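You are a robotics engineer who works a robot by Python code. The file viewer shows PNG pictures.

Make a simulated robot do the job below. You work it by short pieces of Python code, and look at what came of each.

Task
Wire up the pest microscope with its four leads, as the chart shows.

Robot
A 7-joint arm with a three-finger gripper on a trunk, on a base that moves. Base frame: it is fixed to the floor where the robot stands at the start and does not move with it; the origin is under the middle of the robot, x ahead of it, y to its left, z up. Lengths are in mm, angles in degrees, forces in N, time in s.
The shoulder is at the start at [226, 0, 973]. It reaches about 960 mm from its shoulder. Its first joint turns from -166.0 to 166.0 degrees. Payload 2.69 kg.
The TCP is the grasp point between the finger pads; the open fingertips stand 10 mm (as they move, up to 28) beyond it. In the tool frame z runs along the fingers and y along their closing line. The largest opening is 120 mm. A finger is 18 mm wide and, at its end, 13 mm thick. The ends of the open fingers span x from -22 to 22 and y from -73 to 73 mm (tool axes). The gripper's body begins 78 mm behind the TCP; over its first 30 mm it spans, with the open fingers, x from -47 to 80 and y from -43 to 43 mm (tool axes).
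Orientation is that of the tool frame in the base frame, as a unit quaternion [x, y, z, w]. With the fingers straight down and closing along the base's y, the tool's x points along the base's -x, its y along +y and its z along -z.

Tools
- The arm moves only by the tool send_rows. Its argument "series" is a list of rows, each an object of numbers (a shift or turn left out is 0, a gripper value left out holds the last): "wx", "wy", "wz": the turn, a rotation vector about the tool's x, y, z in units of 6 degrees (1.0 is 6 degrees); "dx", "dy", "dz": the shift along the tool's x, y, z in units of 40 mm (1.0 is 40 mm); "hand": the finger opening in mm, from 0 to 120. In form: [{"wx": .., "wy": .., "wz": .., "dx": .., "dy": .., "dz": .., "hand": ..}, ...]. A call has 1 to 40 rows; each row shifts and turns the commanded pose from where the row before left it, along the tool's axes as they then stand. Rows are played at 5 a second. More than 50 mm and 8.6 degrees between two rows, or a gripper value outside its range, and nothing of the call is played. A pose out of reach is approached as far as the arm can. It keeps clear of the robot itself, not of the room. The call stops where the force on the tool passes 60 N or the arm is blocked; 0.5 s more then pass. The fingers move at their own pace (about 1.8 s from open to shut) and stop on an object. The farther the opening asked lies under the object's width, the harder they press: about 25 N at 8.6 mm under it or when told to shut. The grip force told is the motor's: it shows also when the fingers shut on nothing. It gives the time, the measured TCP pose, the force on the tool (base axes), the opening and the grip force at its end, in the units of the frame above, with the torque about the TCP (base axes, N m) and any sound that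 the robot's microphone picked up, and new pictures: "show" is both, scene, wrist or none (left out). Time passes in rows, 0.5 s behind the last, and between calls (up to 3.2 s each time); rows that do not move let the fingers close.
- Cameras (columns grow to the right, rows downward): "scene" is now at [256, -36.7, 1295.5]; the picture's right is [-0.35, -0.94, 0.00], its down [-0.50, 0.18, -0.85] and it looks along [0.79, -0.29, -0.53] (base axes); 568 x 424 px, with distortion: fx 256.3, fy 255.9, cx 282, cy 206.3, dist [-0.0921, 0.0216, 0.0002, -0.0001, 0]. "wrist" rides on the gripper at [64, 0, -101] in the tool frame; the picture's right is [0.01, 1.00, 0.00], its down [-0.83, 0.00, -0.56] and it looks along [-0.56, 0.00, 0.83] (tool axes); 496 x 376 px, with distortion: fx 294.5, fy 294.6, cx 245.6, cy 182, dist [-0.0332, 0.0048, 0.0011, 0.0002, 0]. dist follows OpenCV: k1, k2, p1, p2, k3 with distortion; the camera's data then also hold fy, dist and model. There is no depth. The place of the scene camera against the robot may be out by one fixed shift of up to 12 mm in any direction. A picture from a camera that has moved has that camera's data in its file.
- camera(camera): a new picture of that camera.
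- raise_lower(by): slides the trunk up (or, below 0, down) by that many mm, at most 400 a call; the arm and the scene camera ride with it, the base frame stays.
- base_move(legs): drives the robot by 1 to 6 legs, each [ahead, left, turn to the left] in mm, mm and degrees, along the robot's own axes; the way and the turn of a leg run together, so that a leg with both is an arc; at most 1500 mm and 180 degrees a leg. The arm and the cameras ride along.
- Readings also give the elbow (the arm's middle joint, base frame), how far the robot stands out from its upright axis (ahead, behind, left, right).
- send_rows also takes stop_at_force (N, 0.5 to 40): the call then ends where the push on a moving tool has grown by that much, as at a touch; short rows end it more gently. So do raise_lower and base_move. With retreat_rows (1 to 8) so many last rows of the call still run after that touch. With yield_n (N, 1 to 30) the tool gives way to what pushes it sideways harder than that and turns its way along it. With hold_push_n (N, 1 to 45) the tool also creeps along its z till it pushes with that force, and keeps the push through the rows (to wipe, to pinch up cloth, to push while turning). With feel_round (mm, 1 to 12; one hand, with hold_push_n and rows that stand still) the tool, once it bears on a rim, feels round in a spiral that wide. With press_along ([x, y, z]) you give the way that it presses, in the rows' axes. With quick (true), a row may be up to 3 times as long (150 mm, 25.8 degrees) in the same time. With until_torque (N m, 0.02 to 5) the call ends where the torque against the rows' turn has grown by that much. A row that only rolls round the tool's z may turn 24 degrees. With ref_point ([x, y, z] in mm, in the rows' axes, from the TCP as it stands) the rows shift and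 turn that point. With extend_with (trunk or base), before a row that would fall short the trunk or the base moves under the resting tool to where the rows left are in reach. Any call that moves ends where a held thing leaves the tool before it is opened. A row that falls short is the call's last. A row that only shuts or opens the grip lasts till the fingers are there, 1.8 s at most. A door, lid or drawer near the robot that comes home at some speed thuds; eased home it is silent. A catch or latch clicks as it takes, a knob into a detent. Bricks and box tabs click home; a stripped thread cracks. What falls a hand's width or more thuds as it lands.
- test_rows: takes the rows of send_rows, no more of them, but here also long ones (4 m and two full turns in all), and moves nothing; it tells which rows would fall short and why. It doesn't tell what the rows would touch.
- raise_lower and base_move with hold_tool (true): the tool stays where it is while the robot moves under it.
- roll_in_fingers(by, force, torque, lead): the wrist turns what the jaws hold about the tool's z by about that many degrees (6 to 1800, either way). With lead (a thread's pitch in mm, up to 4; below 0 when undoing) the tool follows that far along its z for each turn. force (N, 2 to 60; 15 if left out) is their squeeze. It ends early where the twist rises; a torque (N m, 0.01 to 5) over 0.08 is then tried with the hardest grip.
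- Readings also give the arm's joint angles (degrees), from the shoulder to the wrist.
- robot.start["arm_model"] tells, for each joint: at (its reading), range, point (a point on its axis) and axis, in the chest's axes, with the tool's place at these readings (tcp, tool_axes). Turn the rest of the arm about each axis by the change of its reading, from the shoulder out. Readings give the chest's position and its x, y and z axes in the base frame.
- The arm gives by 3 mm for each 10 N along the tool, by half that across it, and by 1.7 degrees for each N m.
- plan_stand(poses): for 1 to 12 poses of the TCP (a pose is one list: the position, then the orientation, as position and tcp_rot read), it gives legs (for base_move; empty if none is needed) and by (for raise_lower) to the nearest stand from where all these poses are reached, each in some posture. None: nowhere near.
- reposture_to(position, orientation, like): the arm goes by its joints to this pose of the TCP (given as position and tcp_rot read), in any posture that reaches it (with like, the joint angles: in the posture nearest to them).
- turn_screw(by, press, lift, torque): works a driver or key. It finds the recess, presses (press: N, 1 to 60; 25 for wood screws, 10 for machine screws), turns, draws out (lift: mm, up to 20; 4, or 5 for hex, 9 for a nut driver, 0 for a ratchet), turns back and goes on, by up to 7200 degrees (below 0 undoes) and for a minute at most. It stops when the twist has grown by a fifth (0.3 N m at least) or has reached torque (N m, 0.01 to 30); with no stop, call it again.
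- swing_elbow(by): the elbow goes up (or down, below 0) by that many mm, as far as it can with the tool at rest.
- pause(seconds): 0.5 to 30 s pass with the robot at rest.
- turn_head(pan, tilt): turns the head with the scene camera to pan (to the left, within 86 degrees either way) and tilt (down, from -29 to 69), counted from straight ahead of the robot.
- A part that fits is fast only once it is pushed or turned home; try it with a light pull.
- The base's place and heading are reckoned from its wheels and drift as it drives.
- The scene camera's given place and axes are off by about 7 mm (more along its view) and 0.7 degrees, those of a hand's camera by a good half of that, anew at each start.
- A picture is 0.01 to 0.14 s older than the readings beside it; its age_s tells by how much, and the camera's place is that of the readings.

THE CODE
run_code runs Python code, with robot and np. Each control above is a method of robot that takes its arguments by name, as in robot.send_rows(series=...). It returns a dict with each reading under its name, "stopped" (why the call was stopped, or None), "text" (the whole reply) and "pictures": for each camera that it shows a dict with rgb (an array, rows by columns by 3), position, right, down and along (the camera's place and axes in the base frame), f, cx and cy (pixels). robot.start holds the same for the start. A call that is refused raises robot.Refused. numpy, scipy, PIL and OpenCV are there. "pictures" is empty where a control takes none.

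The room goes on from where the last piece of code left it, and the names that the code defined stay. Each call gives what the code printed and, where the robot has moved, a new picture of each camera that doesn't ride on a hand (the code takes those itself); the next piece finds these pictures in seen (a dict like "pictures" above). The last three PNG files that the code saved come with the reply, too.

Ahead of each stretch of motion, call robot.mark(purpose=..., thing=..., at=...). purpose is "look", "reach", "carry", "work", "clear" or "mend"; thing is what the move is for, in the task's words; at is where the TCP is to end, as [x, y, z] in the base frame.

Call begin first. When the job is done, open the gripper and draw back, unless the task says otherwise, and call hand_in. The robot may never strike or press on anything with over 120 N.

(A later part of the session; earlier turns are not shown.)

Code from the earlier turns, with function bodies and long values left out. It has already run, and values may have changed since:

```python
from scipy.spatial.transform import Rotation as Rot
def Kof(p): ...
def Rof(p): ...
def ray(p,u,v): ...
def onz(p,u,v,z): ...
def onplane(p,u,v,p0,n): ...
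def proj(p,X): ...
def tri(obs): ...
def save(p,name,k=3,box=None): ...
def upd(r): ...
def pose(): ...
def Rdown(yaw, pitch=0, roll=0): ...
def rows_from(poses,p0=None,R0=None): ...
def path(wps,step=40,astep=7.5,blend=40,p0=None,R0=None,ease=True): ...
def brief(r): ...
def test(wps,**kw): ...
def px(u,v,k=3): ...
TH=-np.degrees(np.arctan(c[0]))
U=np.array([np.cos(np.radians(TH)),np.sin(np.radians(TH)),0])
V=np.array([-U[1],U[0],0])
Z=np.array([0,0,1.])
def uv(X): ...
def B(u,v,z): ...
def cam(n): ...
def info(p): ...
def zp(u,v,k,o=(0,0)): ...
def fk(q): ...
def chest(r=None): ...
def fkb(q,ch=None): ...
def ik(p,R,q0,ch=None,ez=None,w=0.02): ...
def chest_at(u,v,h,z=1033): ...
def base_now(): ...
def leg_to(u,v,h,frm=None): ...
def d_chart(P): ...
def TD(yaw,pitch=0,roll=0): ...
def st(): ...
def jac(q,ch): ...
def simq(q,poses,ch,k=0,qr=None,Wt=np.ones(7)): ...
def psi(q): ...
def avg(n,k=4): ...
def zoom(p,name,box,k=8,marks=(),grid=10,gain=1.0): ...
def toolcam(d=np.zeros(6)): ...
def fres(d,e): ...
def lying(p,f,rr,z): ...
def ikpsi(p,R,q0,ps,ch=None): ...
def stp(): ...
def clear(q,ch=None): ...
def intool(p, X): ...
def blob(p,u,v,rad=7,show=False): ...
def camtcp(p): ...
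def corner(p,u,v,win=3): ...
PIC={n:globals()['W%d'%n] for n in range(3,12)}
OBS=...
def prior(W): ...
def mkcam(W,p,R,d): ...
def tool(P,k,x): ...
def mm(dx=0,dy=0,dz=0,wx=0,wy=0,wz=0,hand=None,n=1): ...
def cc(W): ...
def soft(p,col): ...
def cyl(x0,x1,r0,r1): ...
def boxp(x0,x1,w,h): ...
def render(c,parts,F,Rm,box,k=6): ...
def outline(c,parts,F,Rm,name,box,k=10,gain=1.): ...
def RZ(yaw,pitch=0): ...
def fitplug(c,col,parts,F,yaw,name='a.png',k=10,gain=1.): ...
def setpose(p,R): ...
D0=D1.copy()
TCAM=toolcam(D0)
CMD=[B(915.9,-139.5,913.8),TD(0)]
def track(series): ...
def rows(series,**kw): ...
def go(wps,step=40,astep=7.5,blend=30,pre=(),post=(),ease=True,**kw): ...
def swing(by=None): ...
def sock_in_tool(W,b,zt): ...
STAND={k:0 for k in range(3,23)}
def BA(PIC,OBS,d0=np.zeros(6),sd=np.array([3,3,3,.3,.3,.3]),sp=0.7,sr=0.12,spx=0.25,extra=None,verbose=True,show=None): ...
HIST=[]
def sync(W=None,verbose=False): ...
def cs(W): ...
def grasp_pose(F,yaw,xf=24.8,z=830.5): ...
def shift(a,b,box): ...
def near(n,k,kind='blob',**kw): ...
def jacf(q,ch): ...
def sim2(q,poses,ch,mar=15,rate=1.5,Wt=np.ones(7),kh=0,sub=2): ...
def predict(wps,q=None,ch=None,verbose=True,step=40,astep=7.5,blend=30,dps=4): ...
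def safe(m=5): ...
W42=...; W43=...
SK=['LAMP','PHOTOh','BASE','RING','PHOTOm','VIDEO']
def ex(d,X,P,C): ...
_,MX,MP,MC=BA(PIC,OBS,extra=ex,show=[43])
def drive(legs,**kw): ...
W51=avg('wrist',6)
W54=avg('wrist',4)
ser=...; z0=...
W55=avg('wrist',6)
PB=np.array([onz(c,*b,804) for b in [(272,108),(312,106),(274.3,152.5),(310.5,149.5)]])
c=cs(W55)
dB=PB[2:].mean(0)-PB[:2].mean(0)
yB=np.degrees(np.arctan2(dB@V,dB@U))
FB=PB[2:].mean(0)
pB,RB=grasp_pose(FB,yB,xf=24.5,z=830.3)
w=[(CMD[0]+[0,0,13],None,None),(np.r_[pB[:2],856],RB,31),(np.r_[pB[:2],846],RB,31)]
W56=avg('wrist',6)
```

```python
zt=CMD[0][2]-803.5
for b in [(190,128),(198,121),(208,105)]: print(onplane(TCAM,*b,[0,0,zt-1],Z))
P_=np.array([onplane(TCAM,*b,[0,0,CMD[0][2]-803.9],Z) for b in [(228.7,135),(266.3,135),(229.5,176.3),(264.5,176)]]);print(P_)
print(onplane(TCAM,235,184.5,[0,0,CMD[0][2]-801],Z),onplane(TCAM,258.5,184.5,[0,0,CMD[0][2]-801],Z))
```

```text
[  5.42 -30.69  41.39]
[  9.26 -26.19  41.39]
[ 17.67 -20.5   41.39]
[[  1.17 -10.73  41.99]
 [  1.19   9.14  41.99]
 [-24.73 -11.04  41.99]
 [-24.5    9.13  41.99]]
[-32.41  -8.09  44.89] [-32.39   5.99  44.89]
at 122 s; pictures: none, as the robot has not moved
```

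```python
r=rows(mm(dz=4,dy=-0.2,hand=25.5)+mm(dz=11.6,n=2))
W57=avg('wrist',4);sync(W57);zoom(W57,'a.png',(190,90,310,220),7,gain=1.5);print(uv(camtcp(W57)[0]))
if np.linalg.norm(r['force'])<3:
    r=rows([dict(hand=0),{}])
    W58=avg('wrist',4);zoom(W58,'b.png',(190,90,310,220),7,gain=1.5);print(uv(camtcp(W58)[0]))
```

```text
stopped: None | clock: 122.9 | position: [778.6, -45.3, 830.1] | tcp_rot: [0.998, 0.056, -0.003, -0.001] | force: [-0.2, 0.2, 3.1] | moment: [0.07, 0.02, -0.01] | grip_width: 25.0 | gripper_force: 0.0 | joint angles: [65.8, 104.4, -89.1, 137.4, -79.2, 80.1, 49.3] | elbow: [550.2, -322.1, 1121.8]
  > joints allow a turn about the tool's z of: [120.0, -220.0]
uvz [763.29 160.18 830.1 ] yaw -158.4 pitch 0.3 elbow [ 615.35 -166.77 1121.8 ] {'up': 148, 'fore': 47, 'wr': 75, 'cam': 171} chest z 1032.4
psi 76.8
cmd [763.07 159.17 830.29] diff [ 0.22  1.01 -0.19] [0.1  0.27 0.07]
sync [0.19 0.03 0.  ] [0.03 0.08 0.04] -> [763.25 159.2  830.29]
[763.85 158.77 830.47]
at 123 s; pictures: scene, a.png
```

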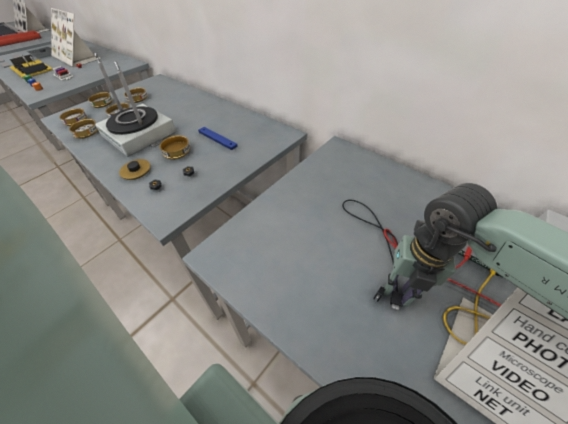

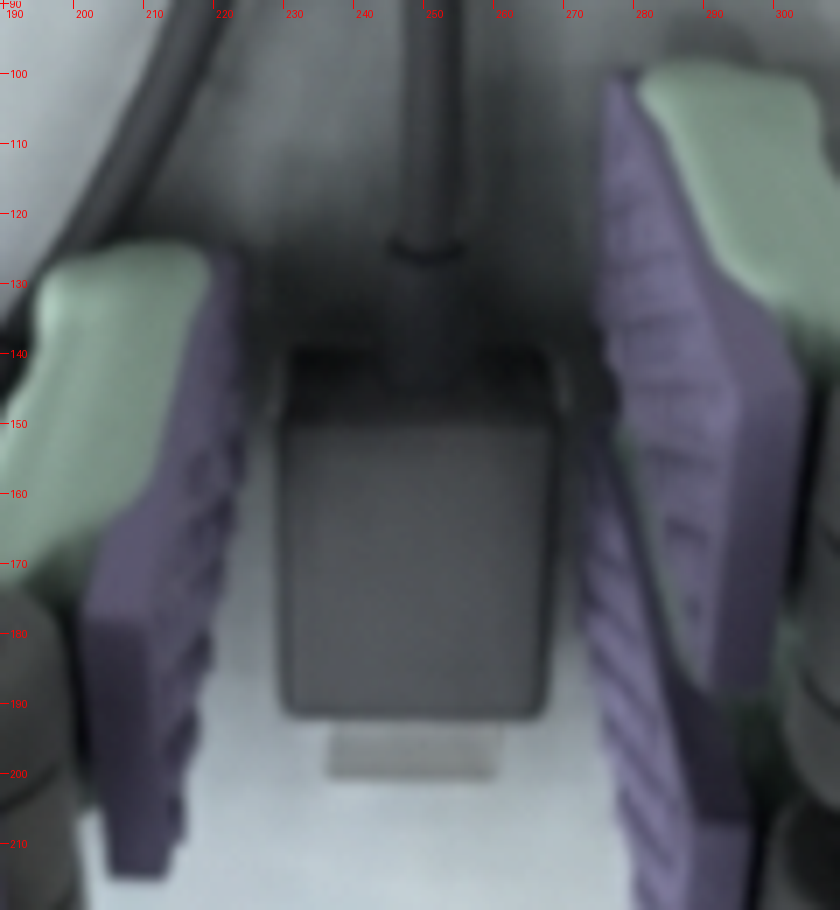

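```python
r=rows([dict(hand=0),{}])
W58=avg('wrist',4);zoom(W58,'b.png',(190,90,310,220),7,gain=1.5);print(uv(camtcp(W58)[0]))
for vb in (-100,-250):
    ch=chest_at(215,vb,0,1032)
    for n,v in dict(VIDEO=-265,CAM=-420,NET=-520).items():
        x,e=ikpsi(B(917,v,860),TD(0),np.array([70,110,-95,100,-70,80,-150.]),71,ch);c=clear(x,ch);print(vb,n,x.round(),f"fore {c['fore']:.0f}")
w=[(B(768,165,915),TD(-155),None),(B(850,190,950),TD(-80),None),(B(915,130,935),TD(0),None),(B(917,40,915),TD(0),None)]
q=predict(w,step=40,astep=8,blend=40)
```

```text
stopped: None | clock: 123.9 | position: [778.6, -45.0, 829.9] | tcp_rot: [0.998, 0.056, -0.001, -0.002] | force: [-0.5, 1.0, 3.0] | moment: [0.06, 0.0, 0.02] | grip_width: 21.3 | gripper_force: 25.3 | joint angles: [65.8, 104.3, -89.1, 137.4, -79.1, 80.0, 49.2] | elbow: [551.4, -318.0, 1125.5]
  > mean force: [-0.12, 0.83, 2.69]
  > joints allow a turn about the tool's z of: [120.0, -220.0]
uvz [763.21 160.47 829.9 ] yaw -158.4 pitch 0.1 elbow [ 615.43 -162.5  1125.5 ] {'up': 147, 'fore': 47, 'wr': 75, 'cam': 171} chest z 1032.3
psi 76.9
cmd [763.25 159.2  830.29] diff [-0.04  1.27 -0.39] [ 0.19 -0.04  0.03]
[764.19 159.55 830.54]
-100 VIDEO [  70.  109.  -96.  102.  -72.   80. -151.] fore 18
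-100 CAM [  76.  107. -100.   86.  -72.   82. -174.] fore 24
-100 NET [  75.  105. -103.   68.  -71.   84. -190.] fore 77
-250 VIDEO [  56.  110.  -95.  108.  -72.   79. -131.] fore 26
-250 CAM [  71.  109.  -96.  102.  -72.   80. -152.] fore 51
-250 NET [  75.  108.  -99.   92.  -72.   81. -166.] fore 117
end [  64.   97.  -78.  103.  -80.  100. -139.] psi 92 min {'up': 87, 'fore': 25, 'wr': 55, 'cam': 25, 'lim': 10, 'err': 0, 'worst': 16}
at 124 s; pictures: scene, b.png
```

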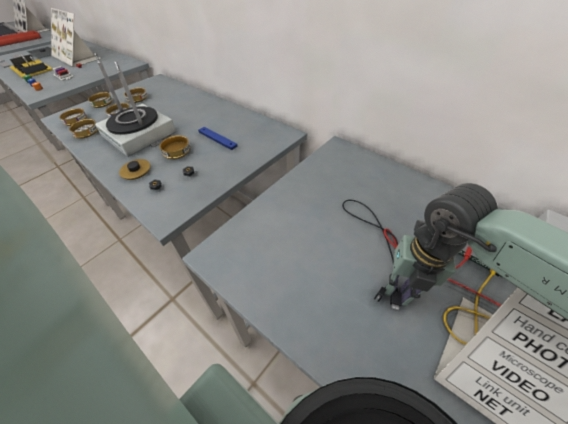

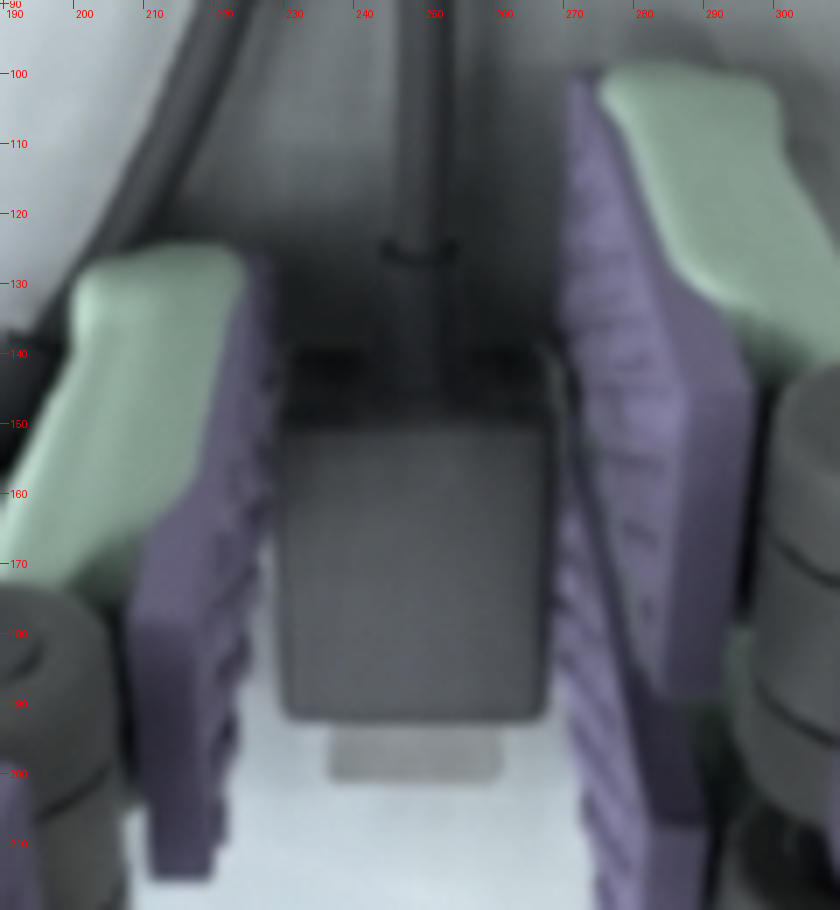

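```python
robot.mark(purpose='carry',thing='black lead to microscope VIDEO',at=B(920,-265,860).round().tolist())
w=[(B(768,162,905),TD(-155),None),(B(850,180,940),TD(-80),None),(B(915,120,930),TD(0),None),(B(917,40,915),TD(0),None),(B(917,-60,913),TD(0),None)]
q=predict(w,step=35,astep=8,blend=40)
if safe(10):
    r=go(w,step=35,astep=8,blend=40)
    W59=avg('wrist');sync(W59);save(W59,'a.png',2);S59=avg('scene');zoom(S59,'b.png',(320,180,520,350),6)
```

```text
end [  72.   97.  -79.   97.  -82.  100. -153.] psi 92 min {'up': 88, 'fore': 26, 'wr': 55, 'cam': 25, 'lim': 10, 'err': 0, 'worst': 17}
stopped: None | clock: 129.9 | position: [869.4, -298.9, 913.9] | tcp_rot: [0.134, 0.991, -0.001, 0.0] | force: [0.7, 0.0, -0.9] | moment: [0.01, -0.02, -0.02] | grip_width: 21.3 | gripper_force: 24.7 | joint angles: [71.5, 97.2, -79.2, 96.9, -81.6, 99.8, -152.9] | elbow: [516.1, -336.0, 1080.7]
  > joints allow a turn about the tool's z of: [290.0, -20.0]
uvz [917.33 -60.79 913.9 ] yaw -0.2 pitch 0.0 elbow [ 586.08 -189.12 1080.7 ] {'up': 153, 'fore': 29, 'wr': 56, 'cam': 27} chest z 1031.9
psi 91.7
cmd [917. -60. 913.] diff [ 0.33 -0.79  0.9 ] [-0.11  0.02 -0.22]
sync [-0.04 -0.47  0.35] [-0.05  0.01 -0.06] -> [916.96 -60.47 913.35]
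at 130 s; pictures: scene, a.png, b.png
```

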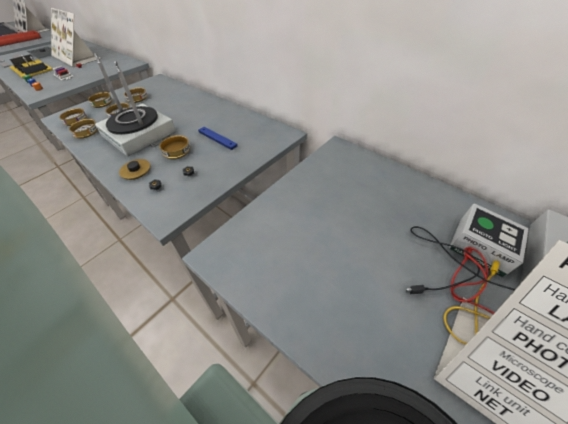

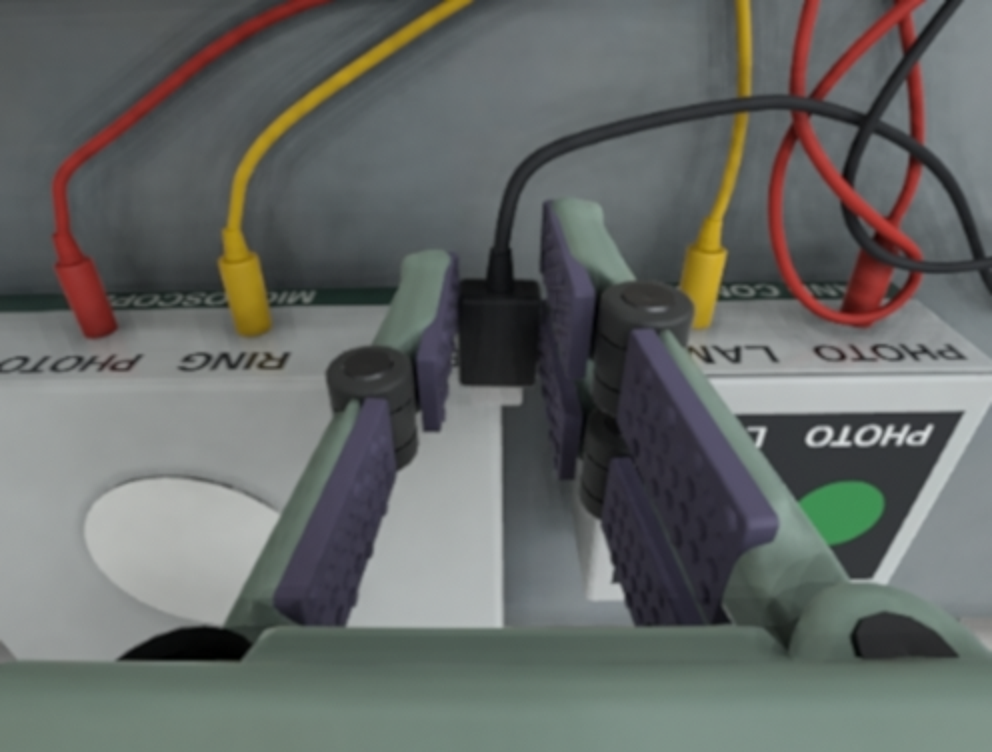

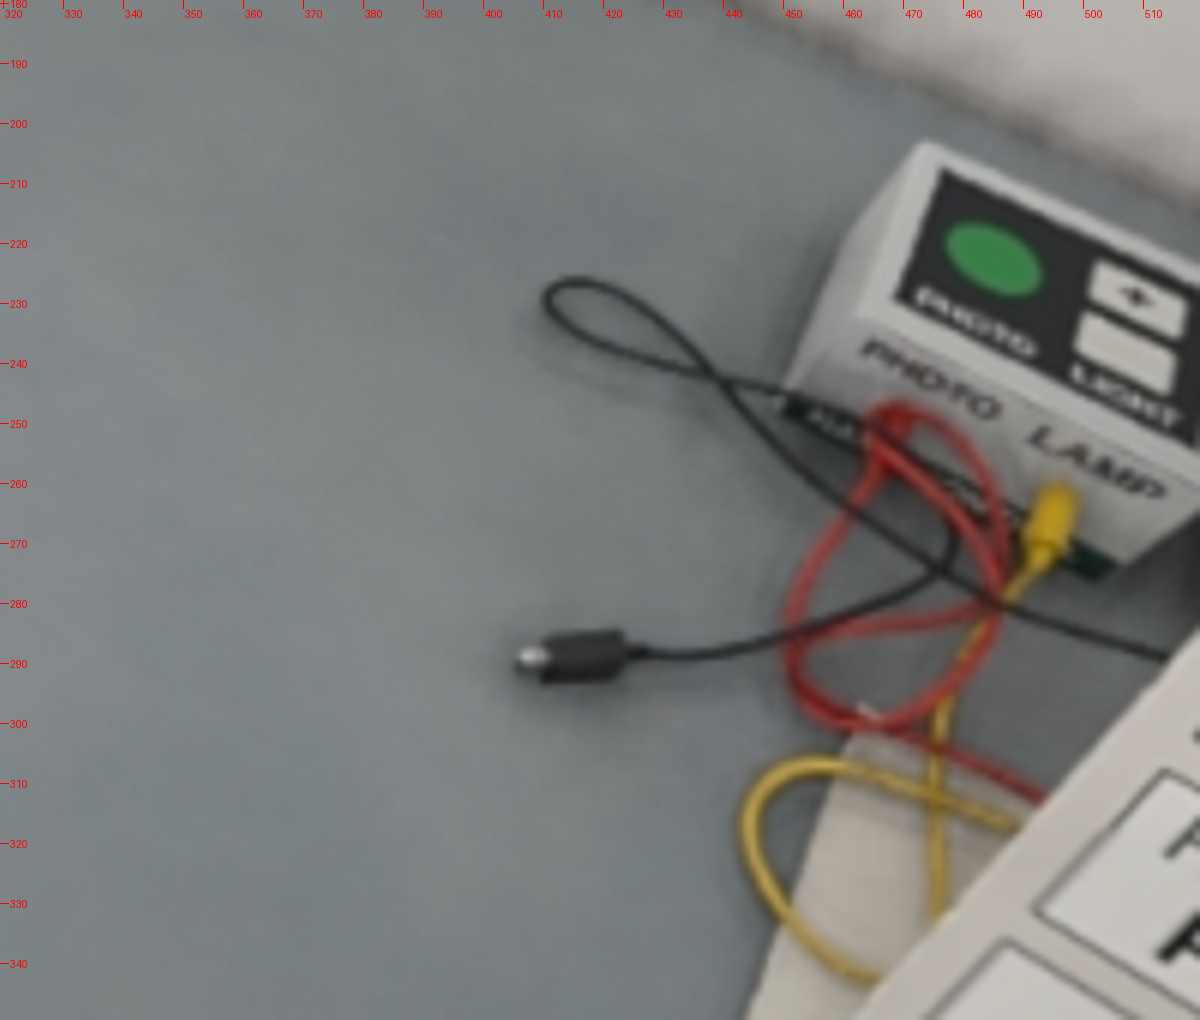

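```python
W59=avg('wrist',8);zoom(W59,'a.png',(376,0,496,175),7,gain=1.8)
print([uv(onz(S59,*b,808)) for b in [(408,289),(423,288),(410,230)]])
```

```text
[array([789.  , 135.15, 808.  ]), array([812.24, 109.59, 808.  ]), array([947.06, 194.31, 808.  ])]
at 130 s; pictures: a.png
```

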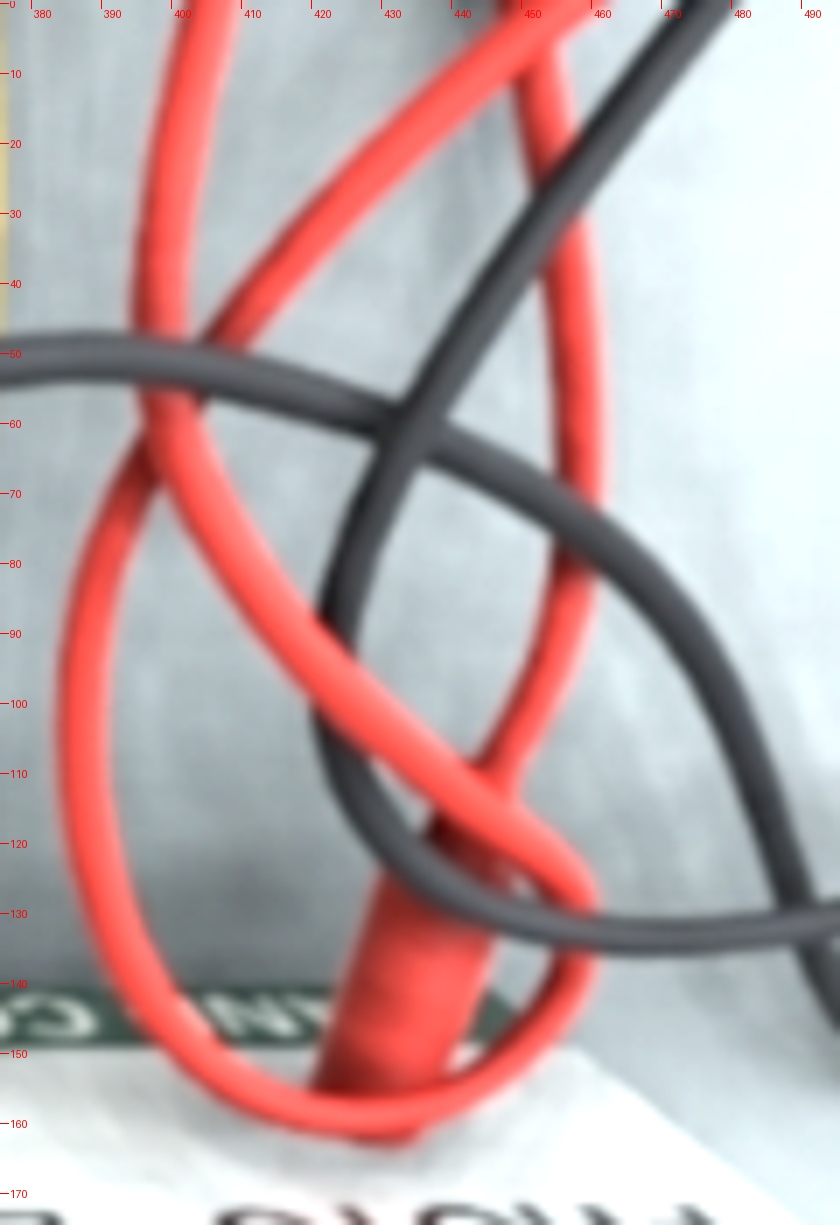

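```python
def drive(legs,**kw):
    Rrel=chest()[1].inv()*CMD[1];h0=base_now()[1]
    r=upd(robot.base_move(legs=legs,**kw)); brief(r); stp(); print('base',uv(base_now()[0]),base_now()[1]-TH)
    CMD[0]=pose()[0];CMD[1]=Rot.concatenate([Rot.from_euler('z',base_now()[1]-h0,degrees=True)*CMD[1],pose()[1]]).mean();HIST.clear();return r
r=drive([[0,-100,0]],stop_at_force=5)
W60=avg('wrist');sync(W60);save(W60,'a.png',2);S60=avg('scene');zoom(S60,'b.png',(290,160,490,330),6)
```

```text
stopped: None | clock: 132.3 | position: [844.9, -392.4, 913.8] | tcp_rot: [0.134, 0.991, -0.001, 0.0] | force: [-1.1, -0.2, 0.7] | moment: [0.01, 0.0, 0.0] | grip_width: 21.3 | gripper_force: 24.9 | joint angles: [71.5, 97.2, -79.3, 97.0, -81.6, 99.8, -152.8] | elbow: [488.7, -429.2, 1084.6]
uvz [ 918.17 -157.44  913.8 ] yaw -0.2 pitch 0.0 elbow [ 584.04 -286.24 1084.6 ] {'up': 154, 'fore': 29, 'wr': 54, 'cam': 26} chest z 1031.8
psi 91.6
base [212.72  36.69   0.  ] -0.1184728015101495
sync [-0.61 -0.8   0.26] [-0.03  0.02 -0.02] -> [ 917.57 -158.24  914.06]
at 132 s; pictures: scene, a.png, b.png
```

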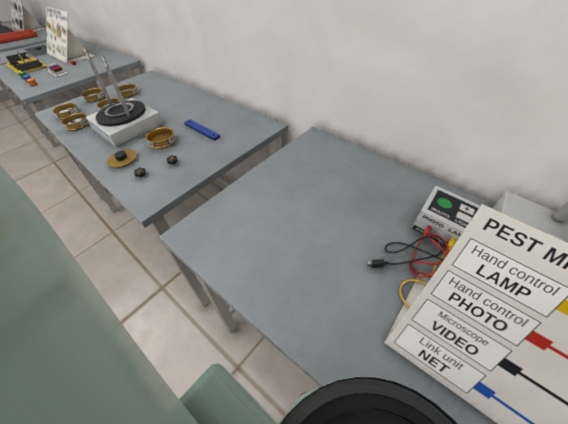

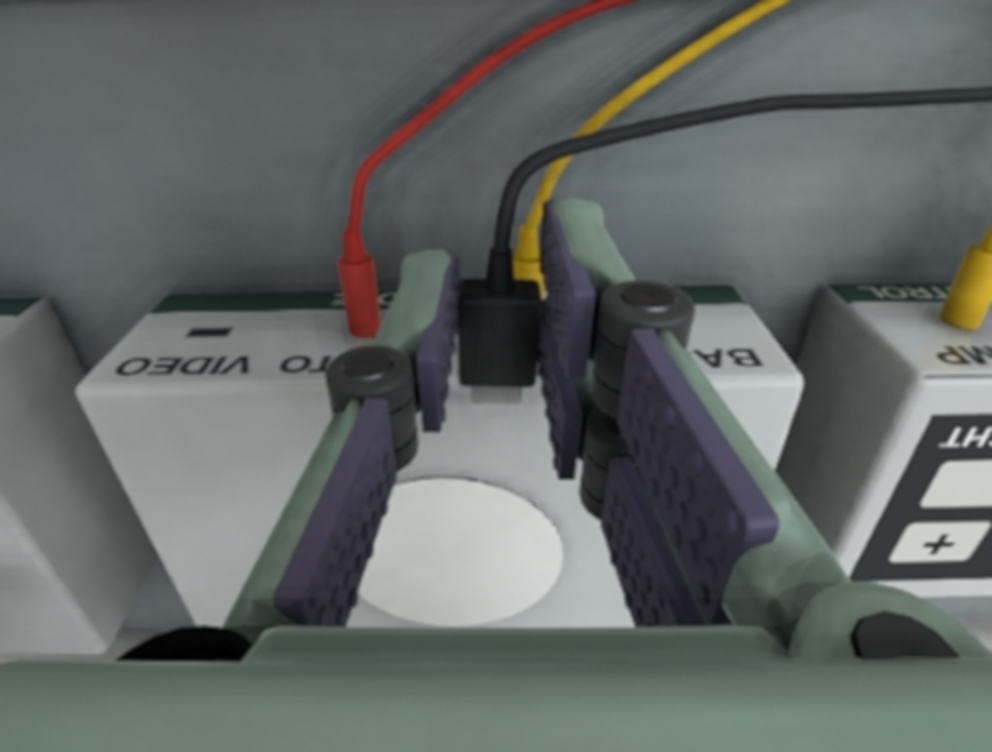

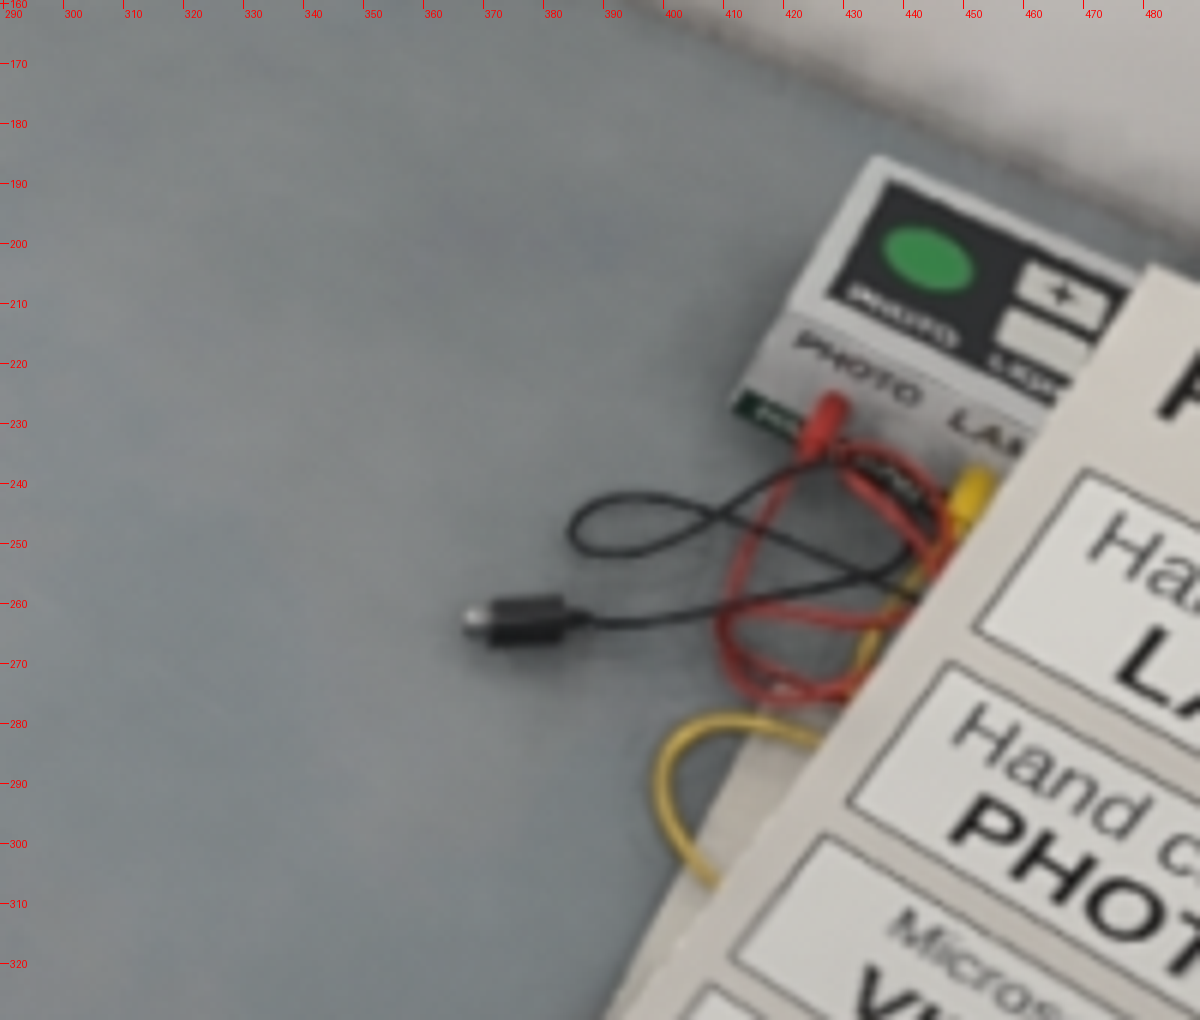

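```python
print([uv(onz(S60,*b,808)) for b in [(369,262.5),(383,262.5)]])
c=cs(W60);Vi=onz(c,*blob(W60,*px(210,332,2),14),828.3);print(uv(Vi))
r=drive([[0,float(uv(Vi)[1]+0.5-uv(CMD[0])[1]-2),0]],stop_at_force=5)
W61=avg('wrist');sync(W61);save(W61,'a.png',3);S61=avg('scene');zoom(S61,'b.png',(250,140,450,310),6)
```

```text
[array([793.1 , 134.63, 808.  ]), array([813.94, 109.09, 808.  ])]
[ 960.45 -265.03  828.3 ]
stopped: None | clock: 135.0 | position: [815.5, -497.5, 914.1] | tcp_rot: [0.135, 0.991, -0.001, 0.0] | force: [-0.3, 0.9, -0.4] | moment: [0.01, -0.01, -0.04] | grip_width: 21.3 | gripper_force: 24.9 | joint angles: [71.5, 97.2, -79.3, 97.0, -81.6, 99.8, -152.7] | elbow: [464.0, -532.9, 1083.6]
uvz [ 917.32 -266.58  914.1 ] yaw -0.3 pitch 0.0 elbow [ 587.36 -392.79 1083.6 ] {'up': 153, 'fore': 29, 'wr': 56, 'cam': 27} chest z 1032.3
psi 91.6
base [214.9  -68.72   0.  ] 0.3815271984898505
sync [-0.2   0.38 -0.06] [-0.02  0.02 -0.24] -> [ 917.13 -266.2   914.04]
at 135 s; pictures: scene, a.png, b.png
```

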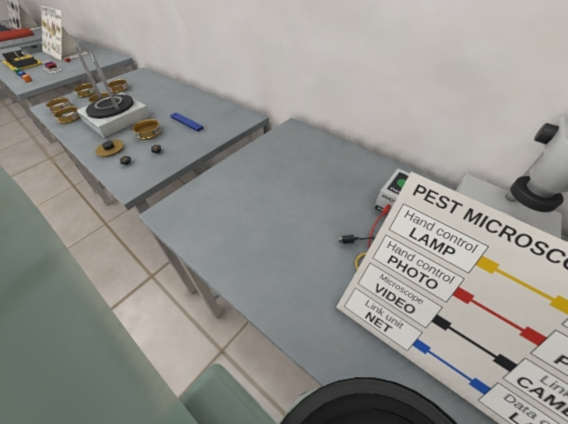

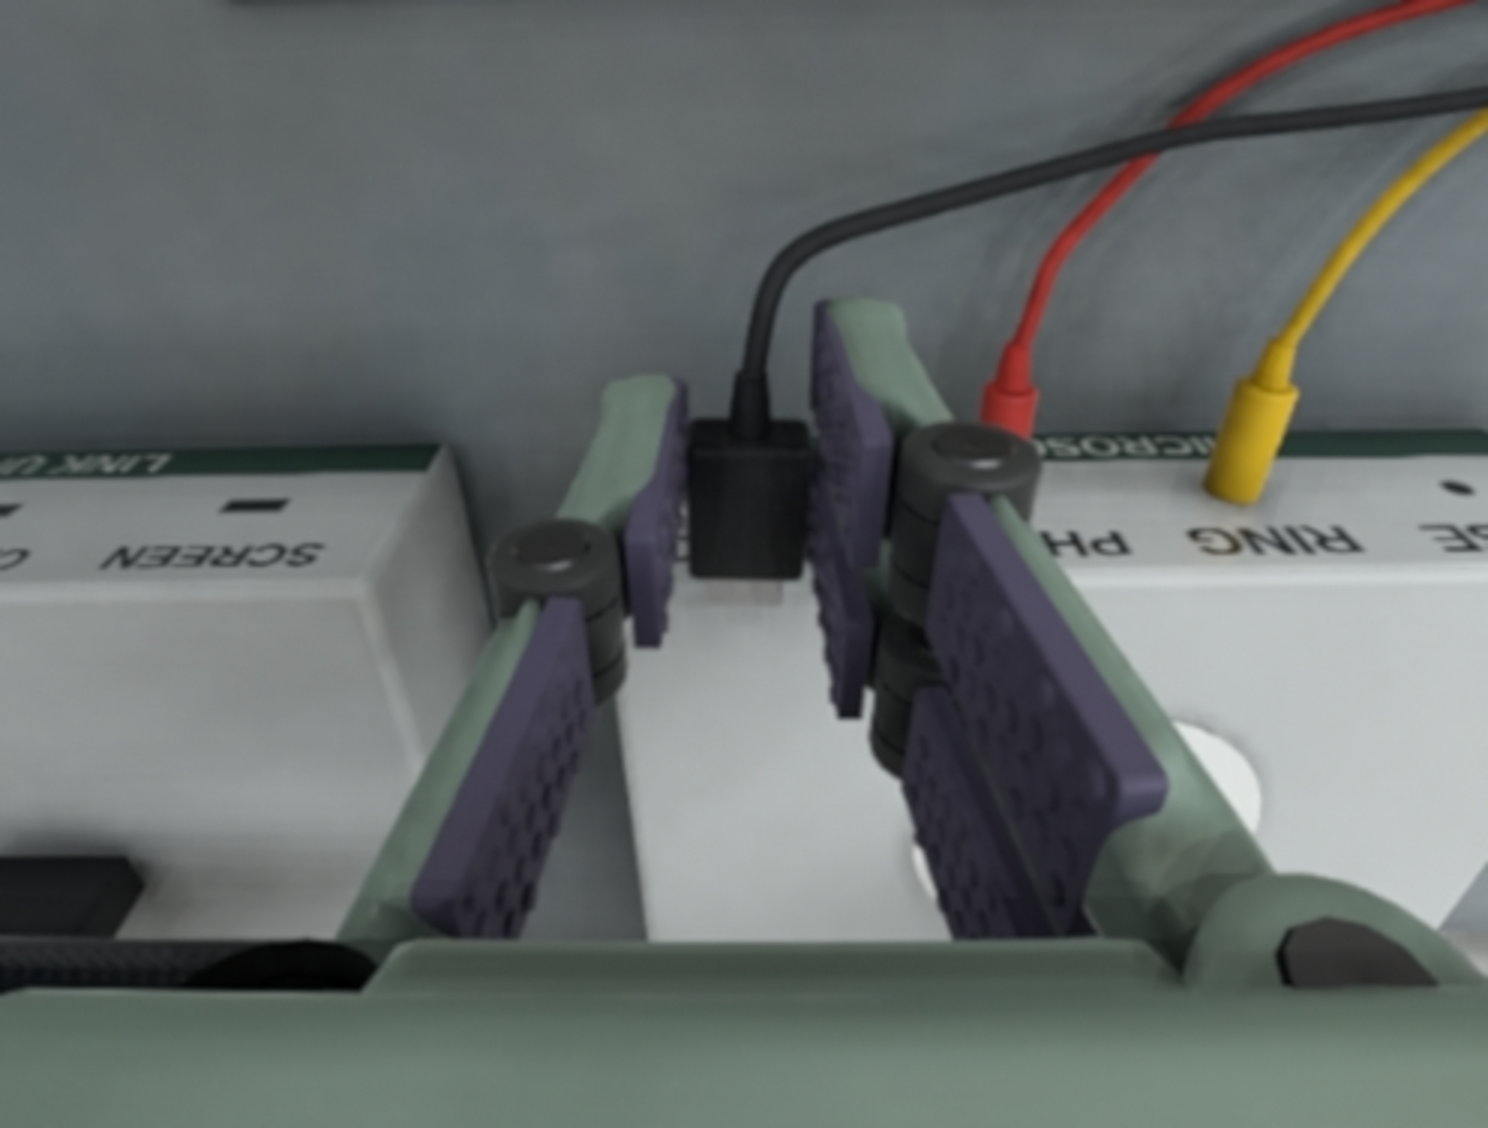

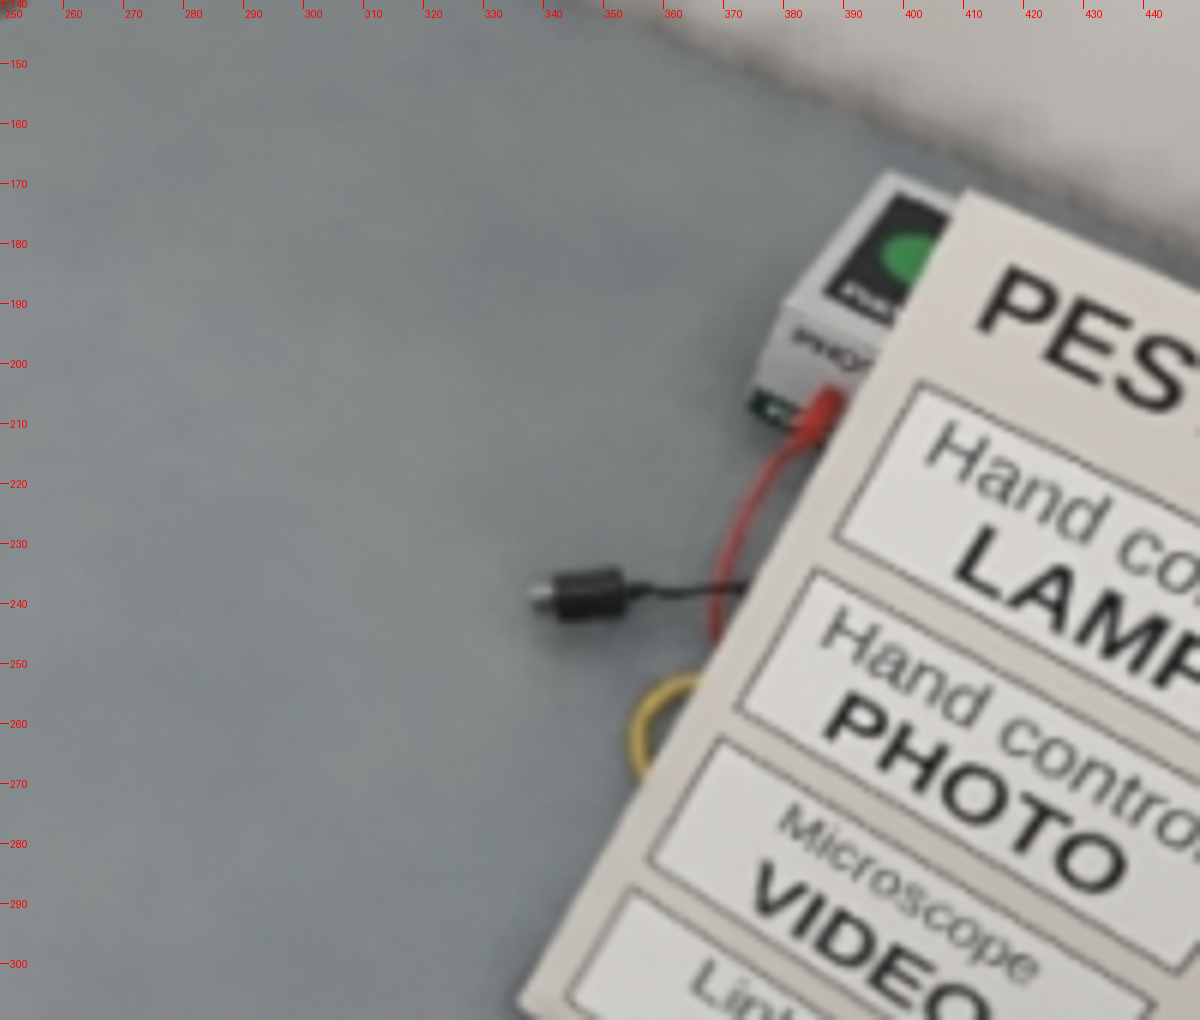

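```python
c=cs(W61)
Ba=onz(c,*blob(W61,*px(1457,487),7),828.3);Sc=onz(c,*blob(W61,*px(255,506),14),828.3);print(uv(Ba),uv(Sc))
pyaw=np.degrees(np.arctan2((Sc-Ba)@U,(Ba-Sc)@V));print(pyaw)
Vi=Ba+(Sc-Ba)/np.linalg.norm(Sc-Ba)*173.2;print(uv(Vi))
swing()
Rt=TD(pyaw);pt=Vi-Rt.apply([-38.5,-0.4,31.9])
w=[(pt,Rt,None)];predict(w,step=30)
if safe(10):
    r=go(w,step=30)
    W62=avg('wrist',6);sync(W62);zoom(W62,'a.png',(215,165,285,245),12,marks=proj(TCAM,[[x,-0.4,31.6] for x in(-24.6,-32.5,-38.5)]),gain=1.4);save(W62,'b.png',2)
```

```text
[957.63 -90.14 828.3 ] [ 962.03 -388.64  828.3 ]
0.8445753577146451
[ 960.18 -263.32  828.3 ]
swing 135.0 None
uvz [ 917.51 -264.97  913.2 ] yaw -0.3 pitch 0.0 elbow [ 574.32 -355.81 1202.5 ] {'up': 225, 'fore': 72, 'wr': 55, 'cam': 26} chest z 1031.5
psi 62.5
end [  71.  108.  -97.   98.  -73.   81. -157.] psi 72 min {'up': 185, 'fore': 17, 'wr': 56, 'cam': 34, 'lim': 9, 'err': 0, 'worst': 14}
stopped: None | clock: 137.4 | position: [821.5, -493.9, 859.0] | tcp_rot: [0.126, 0.992, -0.001, -0.002] | force: [-0.3, -0.2, 0.1] | moment: [0.02, -0.02, -0.01] | grip_width: 21.3 | gripper_force: 24.4 | joint angles: [71.3, 106.4, -95.2, 98.2, -74.5, 82.9, -155.4] | elbow: [464.8, -524.2, 1129.7]
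  > joints allow a turn about the tool's z of: [330.0, -10.0]
uvz [ 922.17 -261.53  859.  ] yaw 0.7 pitch -0.2 elbow [ 585.86 -384.19 1129.7 ] {'up': 178, 'fore': 12, 'wr': 61, 'cam': 59} chest z 1031.6
psi 74.2
cmd [ 921.68 -263.49  860.2 ] diff [ 0.49  1.96 -1.2 ] [-0.09  0.24 -0.14]
sync [ 0.23  0.75 -0.8 ] [-0.05  0.08 -0.1 ] -> [ 921.91 -262.74  859.4 ]
at 137 s; pictures: scene, a.png, b.png
```

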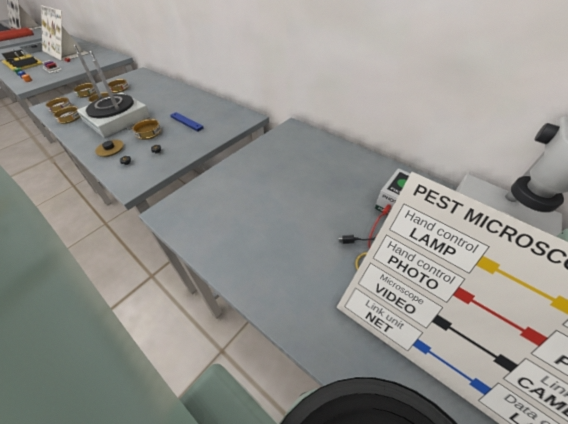

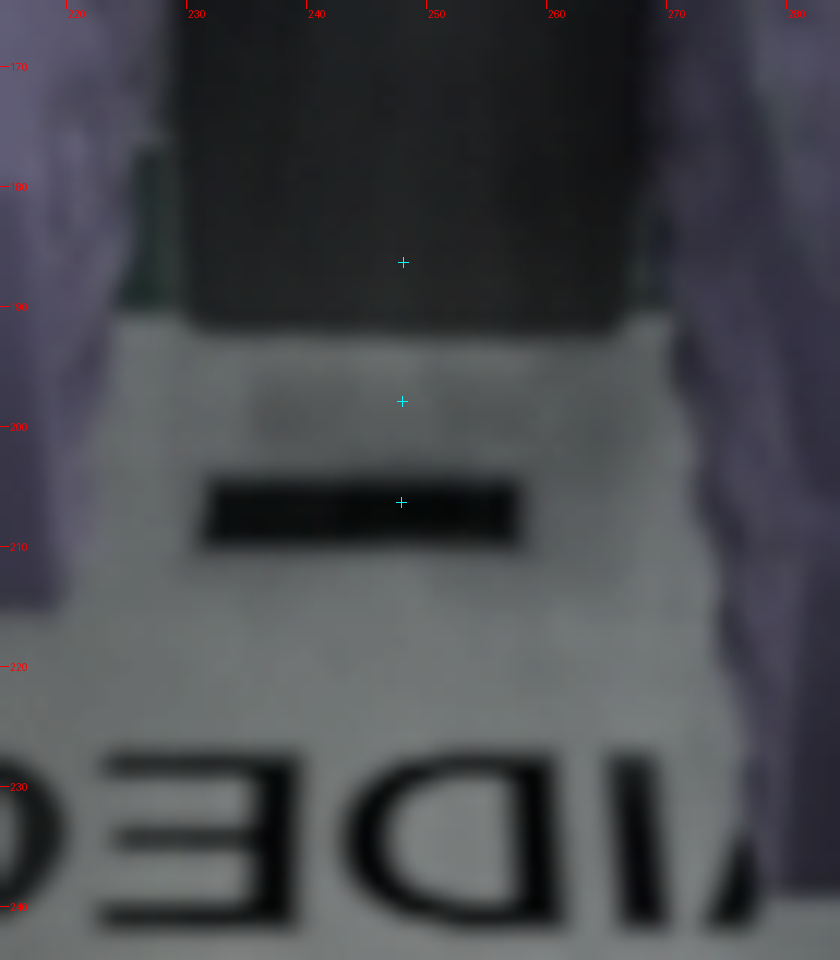

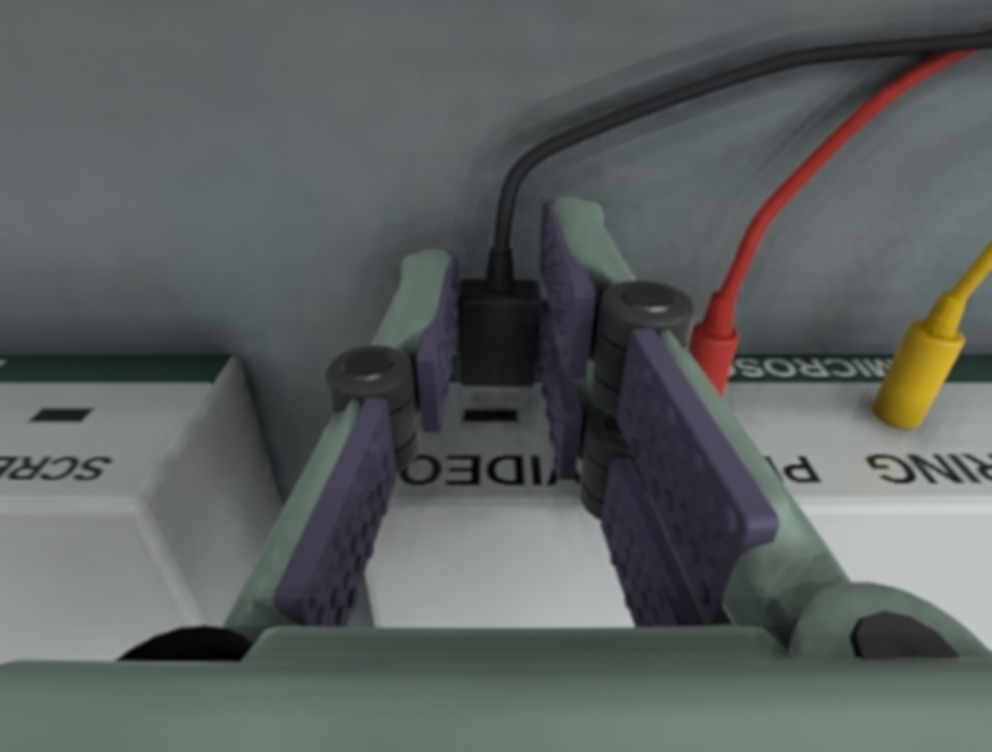

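```python
for k in (60,61,62): PIC[k]=globals()['W%d'%k]
STAND.update({60:2,61:3,62:3})
OBS['BASE'][61]=blob(W61,*px(1457,487),7);OBS['VIDEO'][62]=blob(W62,244.7,207.3,18);OBS['VIDEO'][60]=blob(W60,*px(210,332,2),14)
OBS['SCREEN']={61:blob(W61,*px(255,506),14),62:blob(W62,*px(61,415,2),20)};MX['SCREEN']=Sc;SK.append('SCREEN')
OBS['bandLL']={61:corner(W61,*px(424,471)),62:corner(W62,*px(213,381,2)),60:corner(W60,*px(27,314,2)),43:corner(W43,*px(47,396,2)),42:corner(W42,*px(93,332,2))}
OBS['bandML'][60]=corner(W60,*px(749,305,2));OBS['plus'][60]=blob(W60,*px(938,544,2),9)
D_,MX,MP,MC=BA(PIC,OBS,extra=ex,show=[62]);print(tool(MP,62,MX['VIDEO']),tool(MP,43,MX['PHOTOm']),tool(MP,33,MX['PHOTOh']),tool(MP,24,MX['RING']),OBS['VIDEO'][62],uv(camtcp(W62)[0]))
```

```text
mount [-1.49 -2.14 -1.04  0.09 -0.    0.22] cost 233.9 stands [(array([ 0.36, -0.22]), np.float64(-0.09)), (array([ 0.22, -1.84]), np.float64(0.13)), (array([ 0.66, -0.79]), np.float64(-0.06))]
VIDEO [ 960.85 -265.76  828.63] [0.1, 0.1, 0.7, 0.5, 0.3, 3.1]
SCREEN [ 962.03 -388.93  828.59] [0.1, 0.1]
bandLL [ 963.6  -352.76  809.63] [0.1, 0.6, 1.7, 0.3, 0.4]
62 [ 923.09 -263.79  858.4 ] [ 0.18 -1.01 -0.43  0.14  0.   -0.09]
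[-37.82  -2.32  29.67] [-44.72  -2.4   31.94] [-44.77  -0.35  30.96] [-40.09  -0.06  32.44] (np.float64(244.90219168259253), np.float64(207.22658570521656)) [ 922.05 -262.66  858.67]
at 137 s; pictures: none, as the robot has not moved
```

```python
OBS['VIDEO'][60]=blob(W60,*px(210,332,2),14)
def rectc(p,u,v,ru=16,rv=5):
    g=p['rgb'].astype(float).mean(2);x0,y0=int(round(u))-ru,int(round(v))-rv;w=g[y0:y0+2*rv+1,max(x0,0):x0+2*ru+1];x0=max(x0,0)
    bg=np.percentile(w,70);m=np.clip((bg-w)/(bg-w.min()),0,1);m=np.clip((m-.25)/.5,0,1);yy,xx=np.mgrid[:w.shape[0],:w.shape[1]]
    return x0+(m*xx).sum()/m.sum(),y0+(m*yy).sum()/m.sum()
OBS['VIDEO'][60]=rectc(W60,*px(210,332,2))
for k,o in OBS['VIDEO'].items(): OBS['VIDEO'][k]=rectc(PIC[k],*o,ru=20);print(k,o,OBS['VIDEO'][k])
del OBS['bandLL'][60]
D_,MX,MP,MC=BA(PIC,OBS,extra=ex,show=[62]);print(tool(MP,62,MX['VIDEO']),tool(MP,43,MX['PHOTOm']),tool(MP,33,MX['PHOTOh']),tool(MP,24,MX['RING']))
```

```text
23 (np.float64(80.59868793122949), np.float64(167.41873091279268)) (np.float64(80.65934117758023), np.float64(167.40842745643613))
24 (np.float64(51.27551792203959), np.float64(208.19522386407658)) (np.float64(51.31072586189961), np.float64(208.1474560455751))
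42 (np.float64(153.63262141159416), np.float64(177.01289550427322)) (np.float64(153.58774056675253), np.float64(177.01096757084406))
43 (np.float64(145.4197990359947), np.float64(214.49360569074088)) (np.float64(145.42150515357125), np.float64(214.49598591184545))
62 (np.float64(244.90219168259253), np.float64(207.22658570521656)) (np.float64(244.85998089780324), np.float64(207.20267430754538))
60 (np.float64(104.24971708789136), np.float64(165.71256129762355)) (np.float64(104.25728020708145), np.float64(165.71489322362947))
mount [-1.58 -1.75 -1.16  0.19  0.06  0.17] cost 148.6 stands [(array([ 0.9 , -0.91]), np.float64(-0.05)), (array([ 1.19, -3.06]), np.float64(0.14)), (array([ 1.26, -2.64]), np.float64(-0.04))]
VIDEO [ 961.48 -266.56  828.61] [0.2, 0.1, 0.5, 0.5, 0.1, 0.3]
SCREEN [ 963.21 -390.71  828.6 ] [0.2, 0.2]
bandLL [ 965.39 -354.97  808.51] [0.2, 0.4, 0.3, 0.3]
62 [ 923.17 -264.77  858.99] [-0.14 -0.01  0.16  0.03  0.02 -0.05]
[-38.37  -2.13  30.29] [-45.1   -2.28  32.26] [-44.75  -0.14  30.8 ] [-40.39   0.09  32.68]
at 137 s; pictures: none, as the robot has not moved
```

```python
robot.mark(purpose='work',thing='black plug into microscope VIDEO',at=B(936,-265,860).round().tolist())
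r=rows(mm(dx=-3,dy=-1.9,dz=-1.4)+mm(dx=-5))
W63=avg('wrist',6);zoom(W63,'a.png',(215,165,285,245),12,gain=1.8)
```

```text
stopped: None | clock: 138.3 | position: [826.6, -497.6, 861.1] | tcp_rot: [0.126, 0.992, 0.0, -0.006] | force: [-6.9, 4.5, 0.7] | moment: [0.14, 0.17, 0.06] | grip_width: 21.3 | gripper_force: 24.9 | joint angles: [70.2, 106.3, -95.3, 96.2, -74.1, 83.8, -156.5] | elbow: [467.6, -520.4, 1129.7]
  > joints allow a turn about the tool's z of: [330.0, -10.0]
uvz [ 928.06 -263.77  861.1 ] yaw 0.7 pitch -0.7 elbow [ 587.56 -379.78 1129.7 ] {'up': 173, 'fore': 15, 'wr': 68, 'cam': 63} chest z 1031.7
psi 74.3
cmd [ 929.93 -264.53  860.79] diff [-1.87  0.77  0.31] [ 0.14  0.61 -0.04]
at 138 s; pictures: scene, a.png
```

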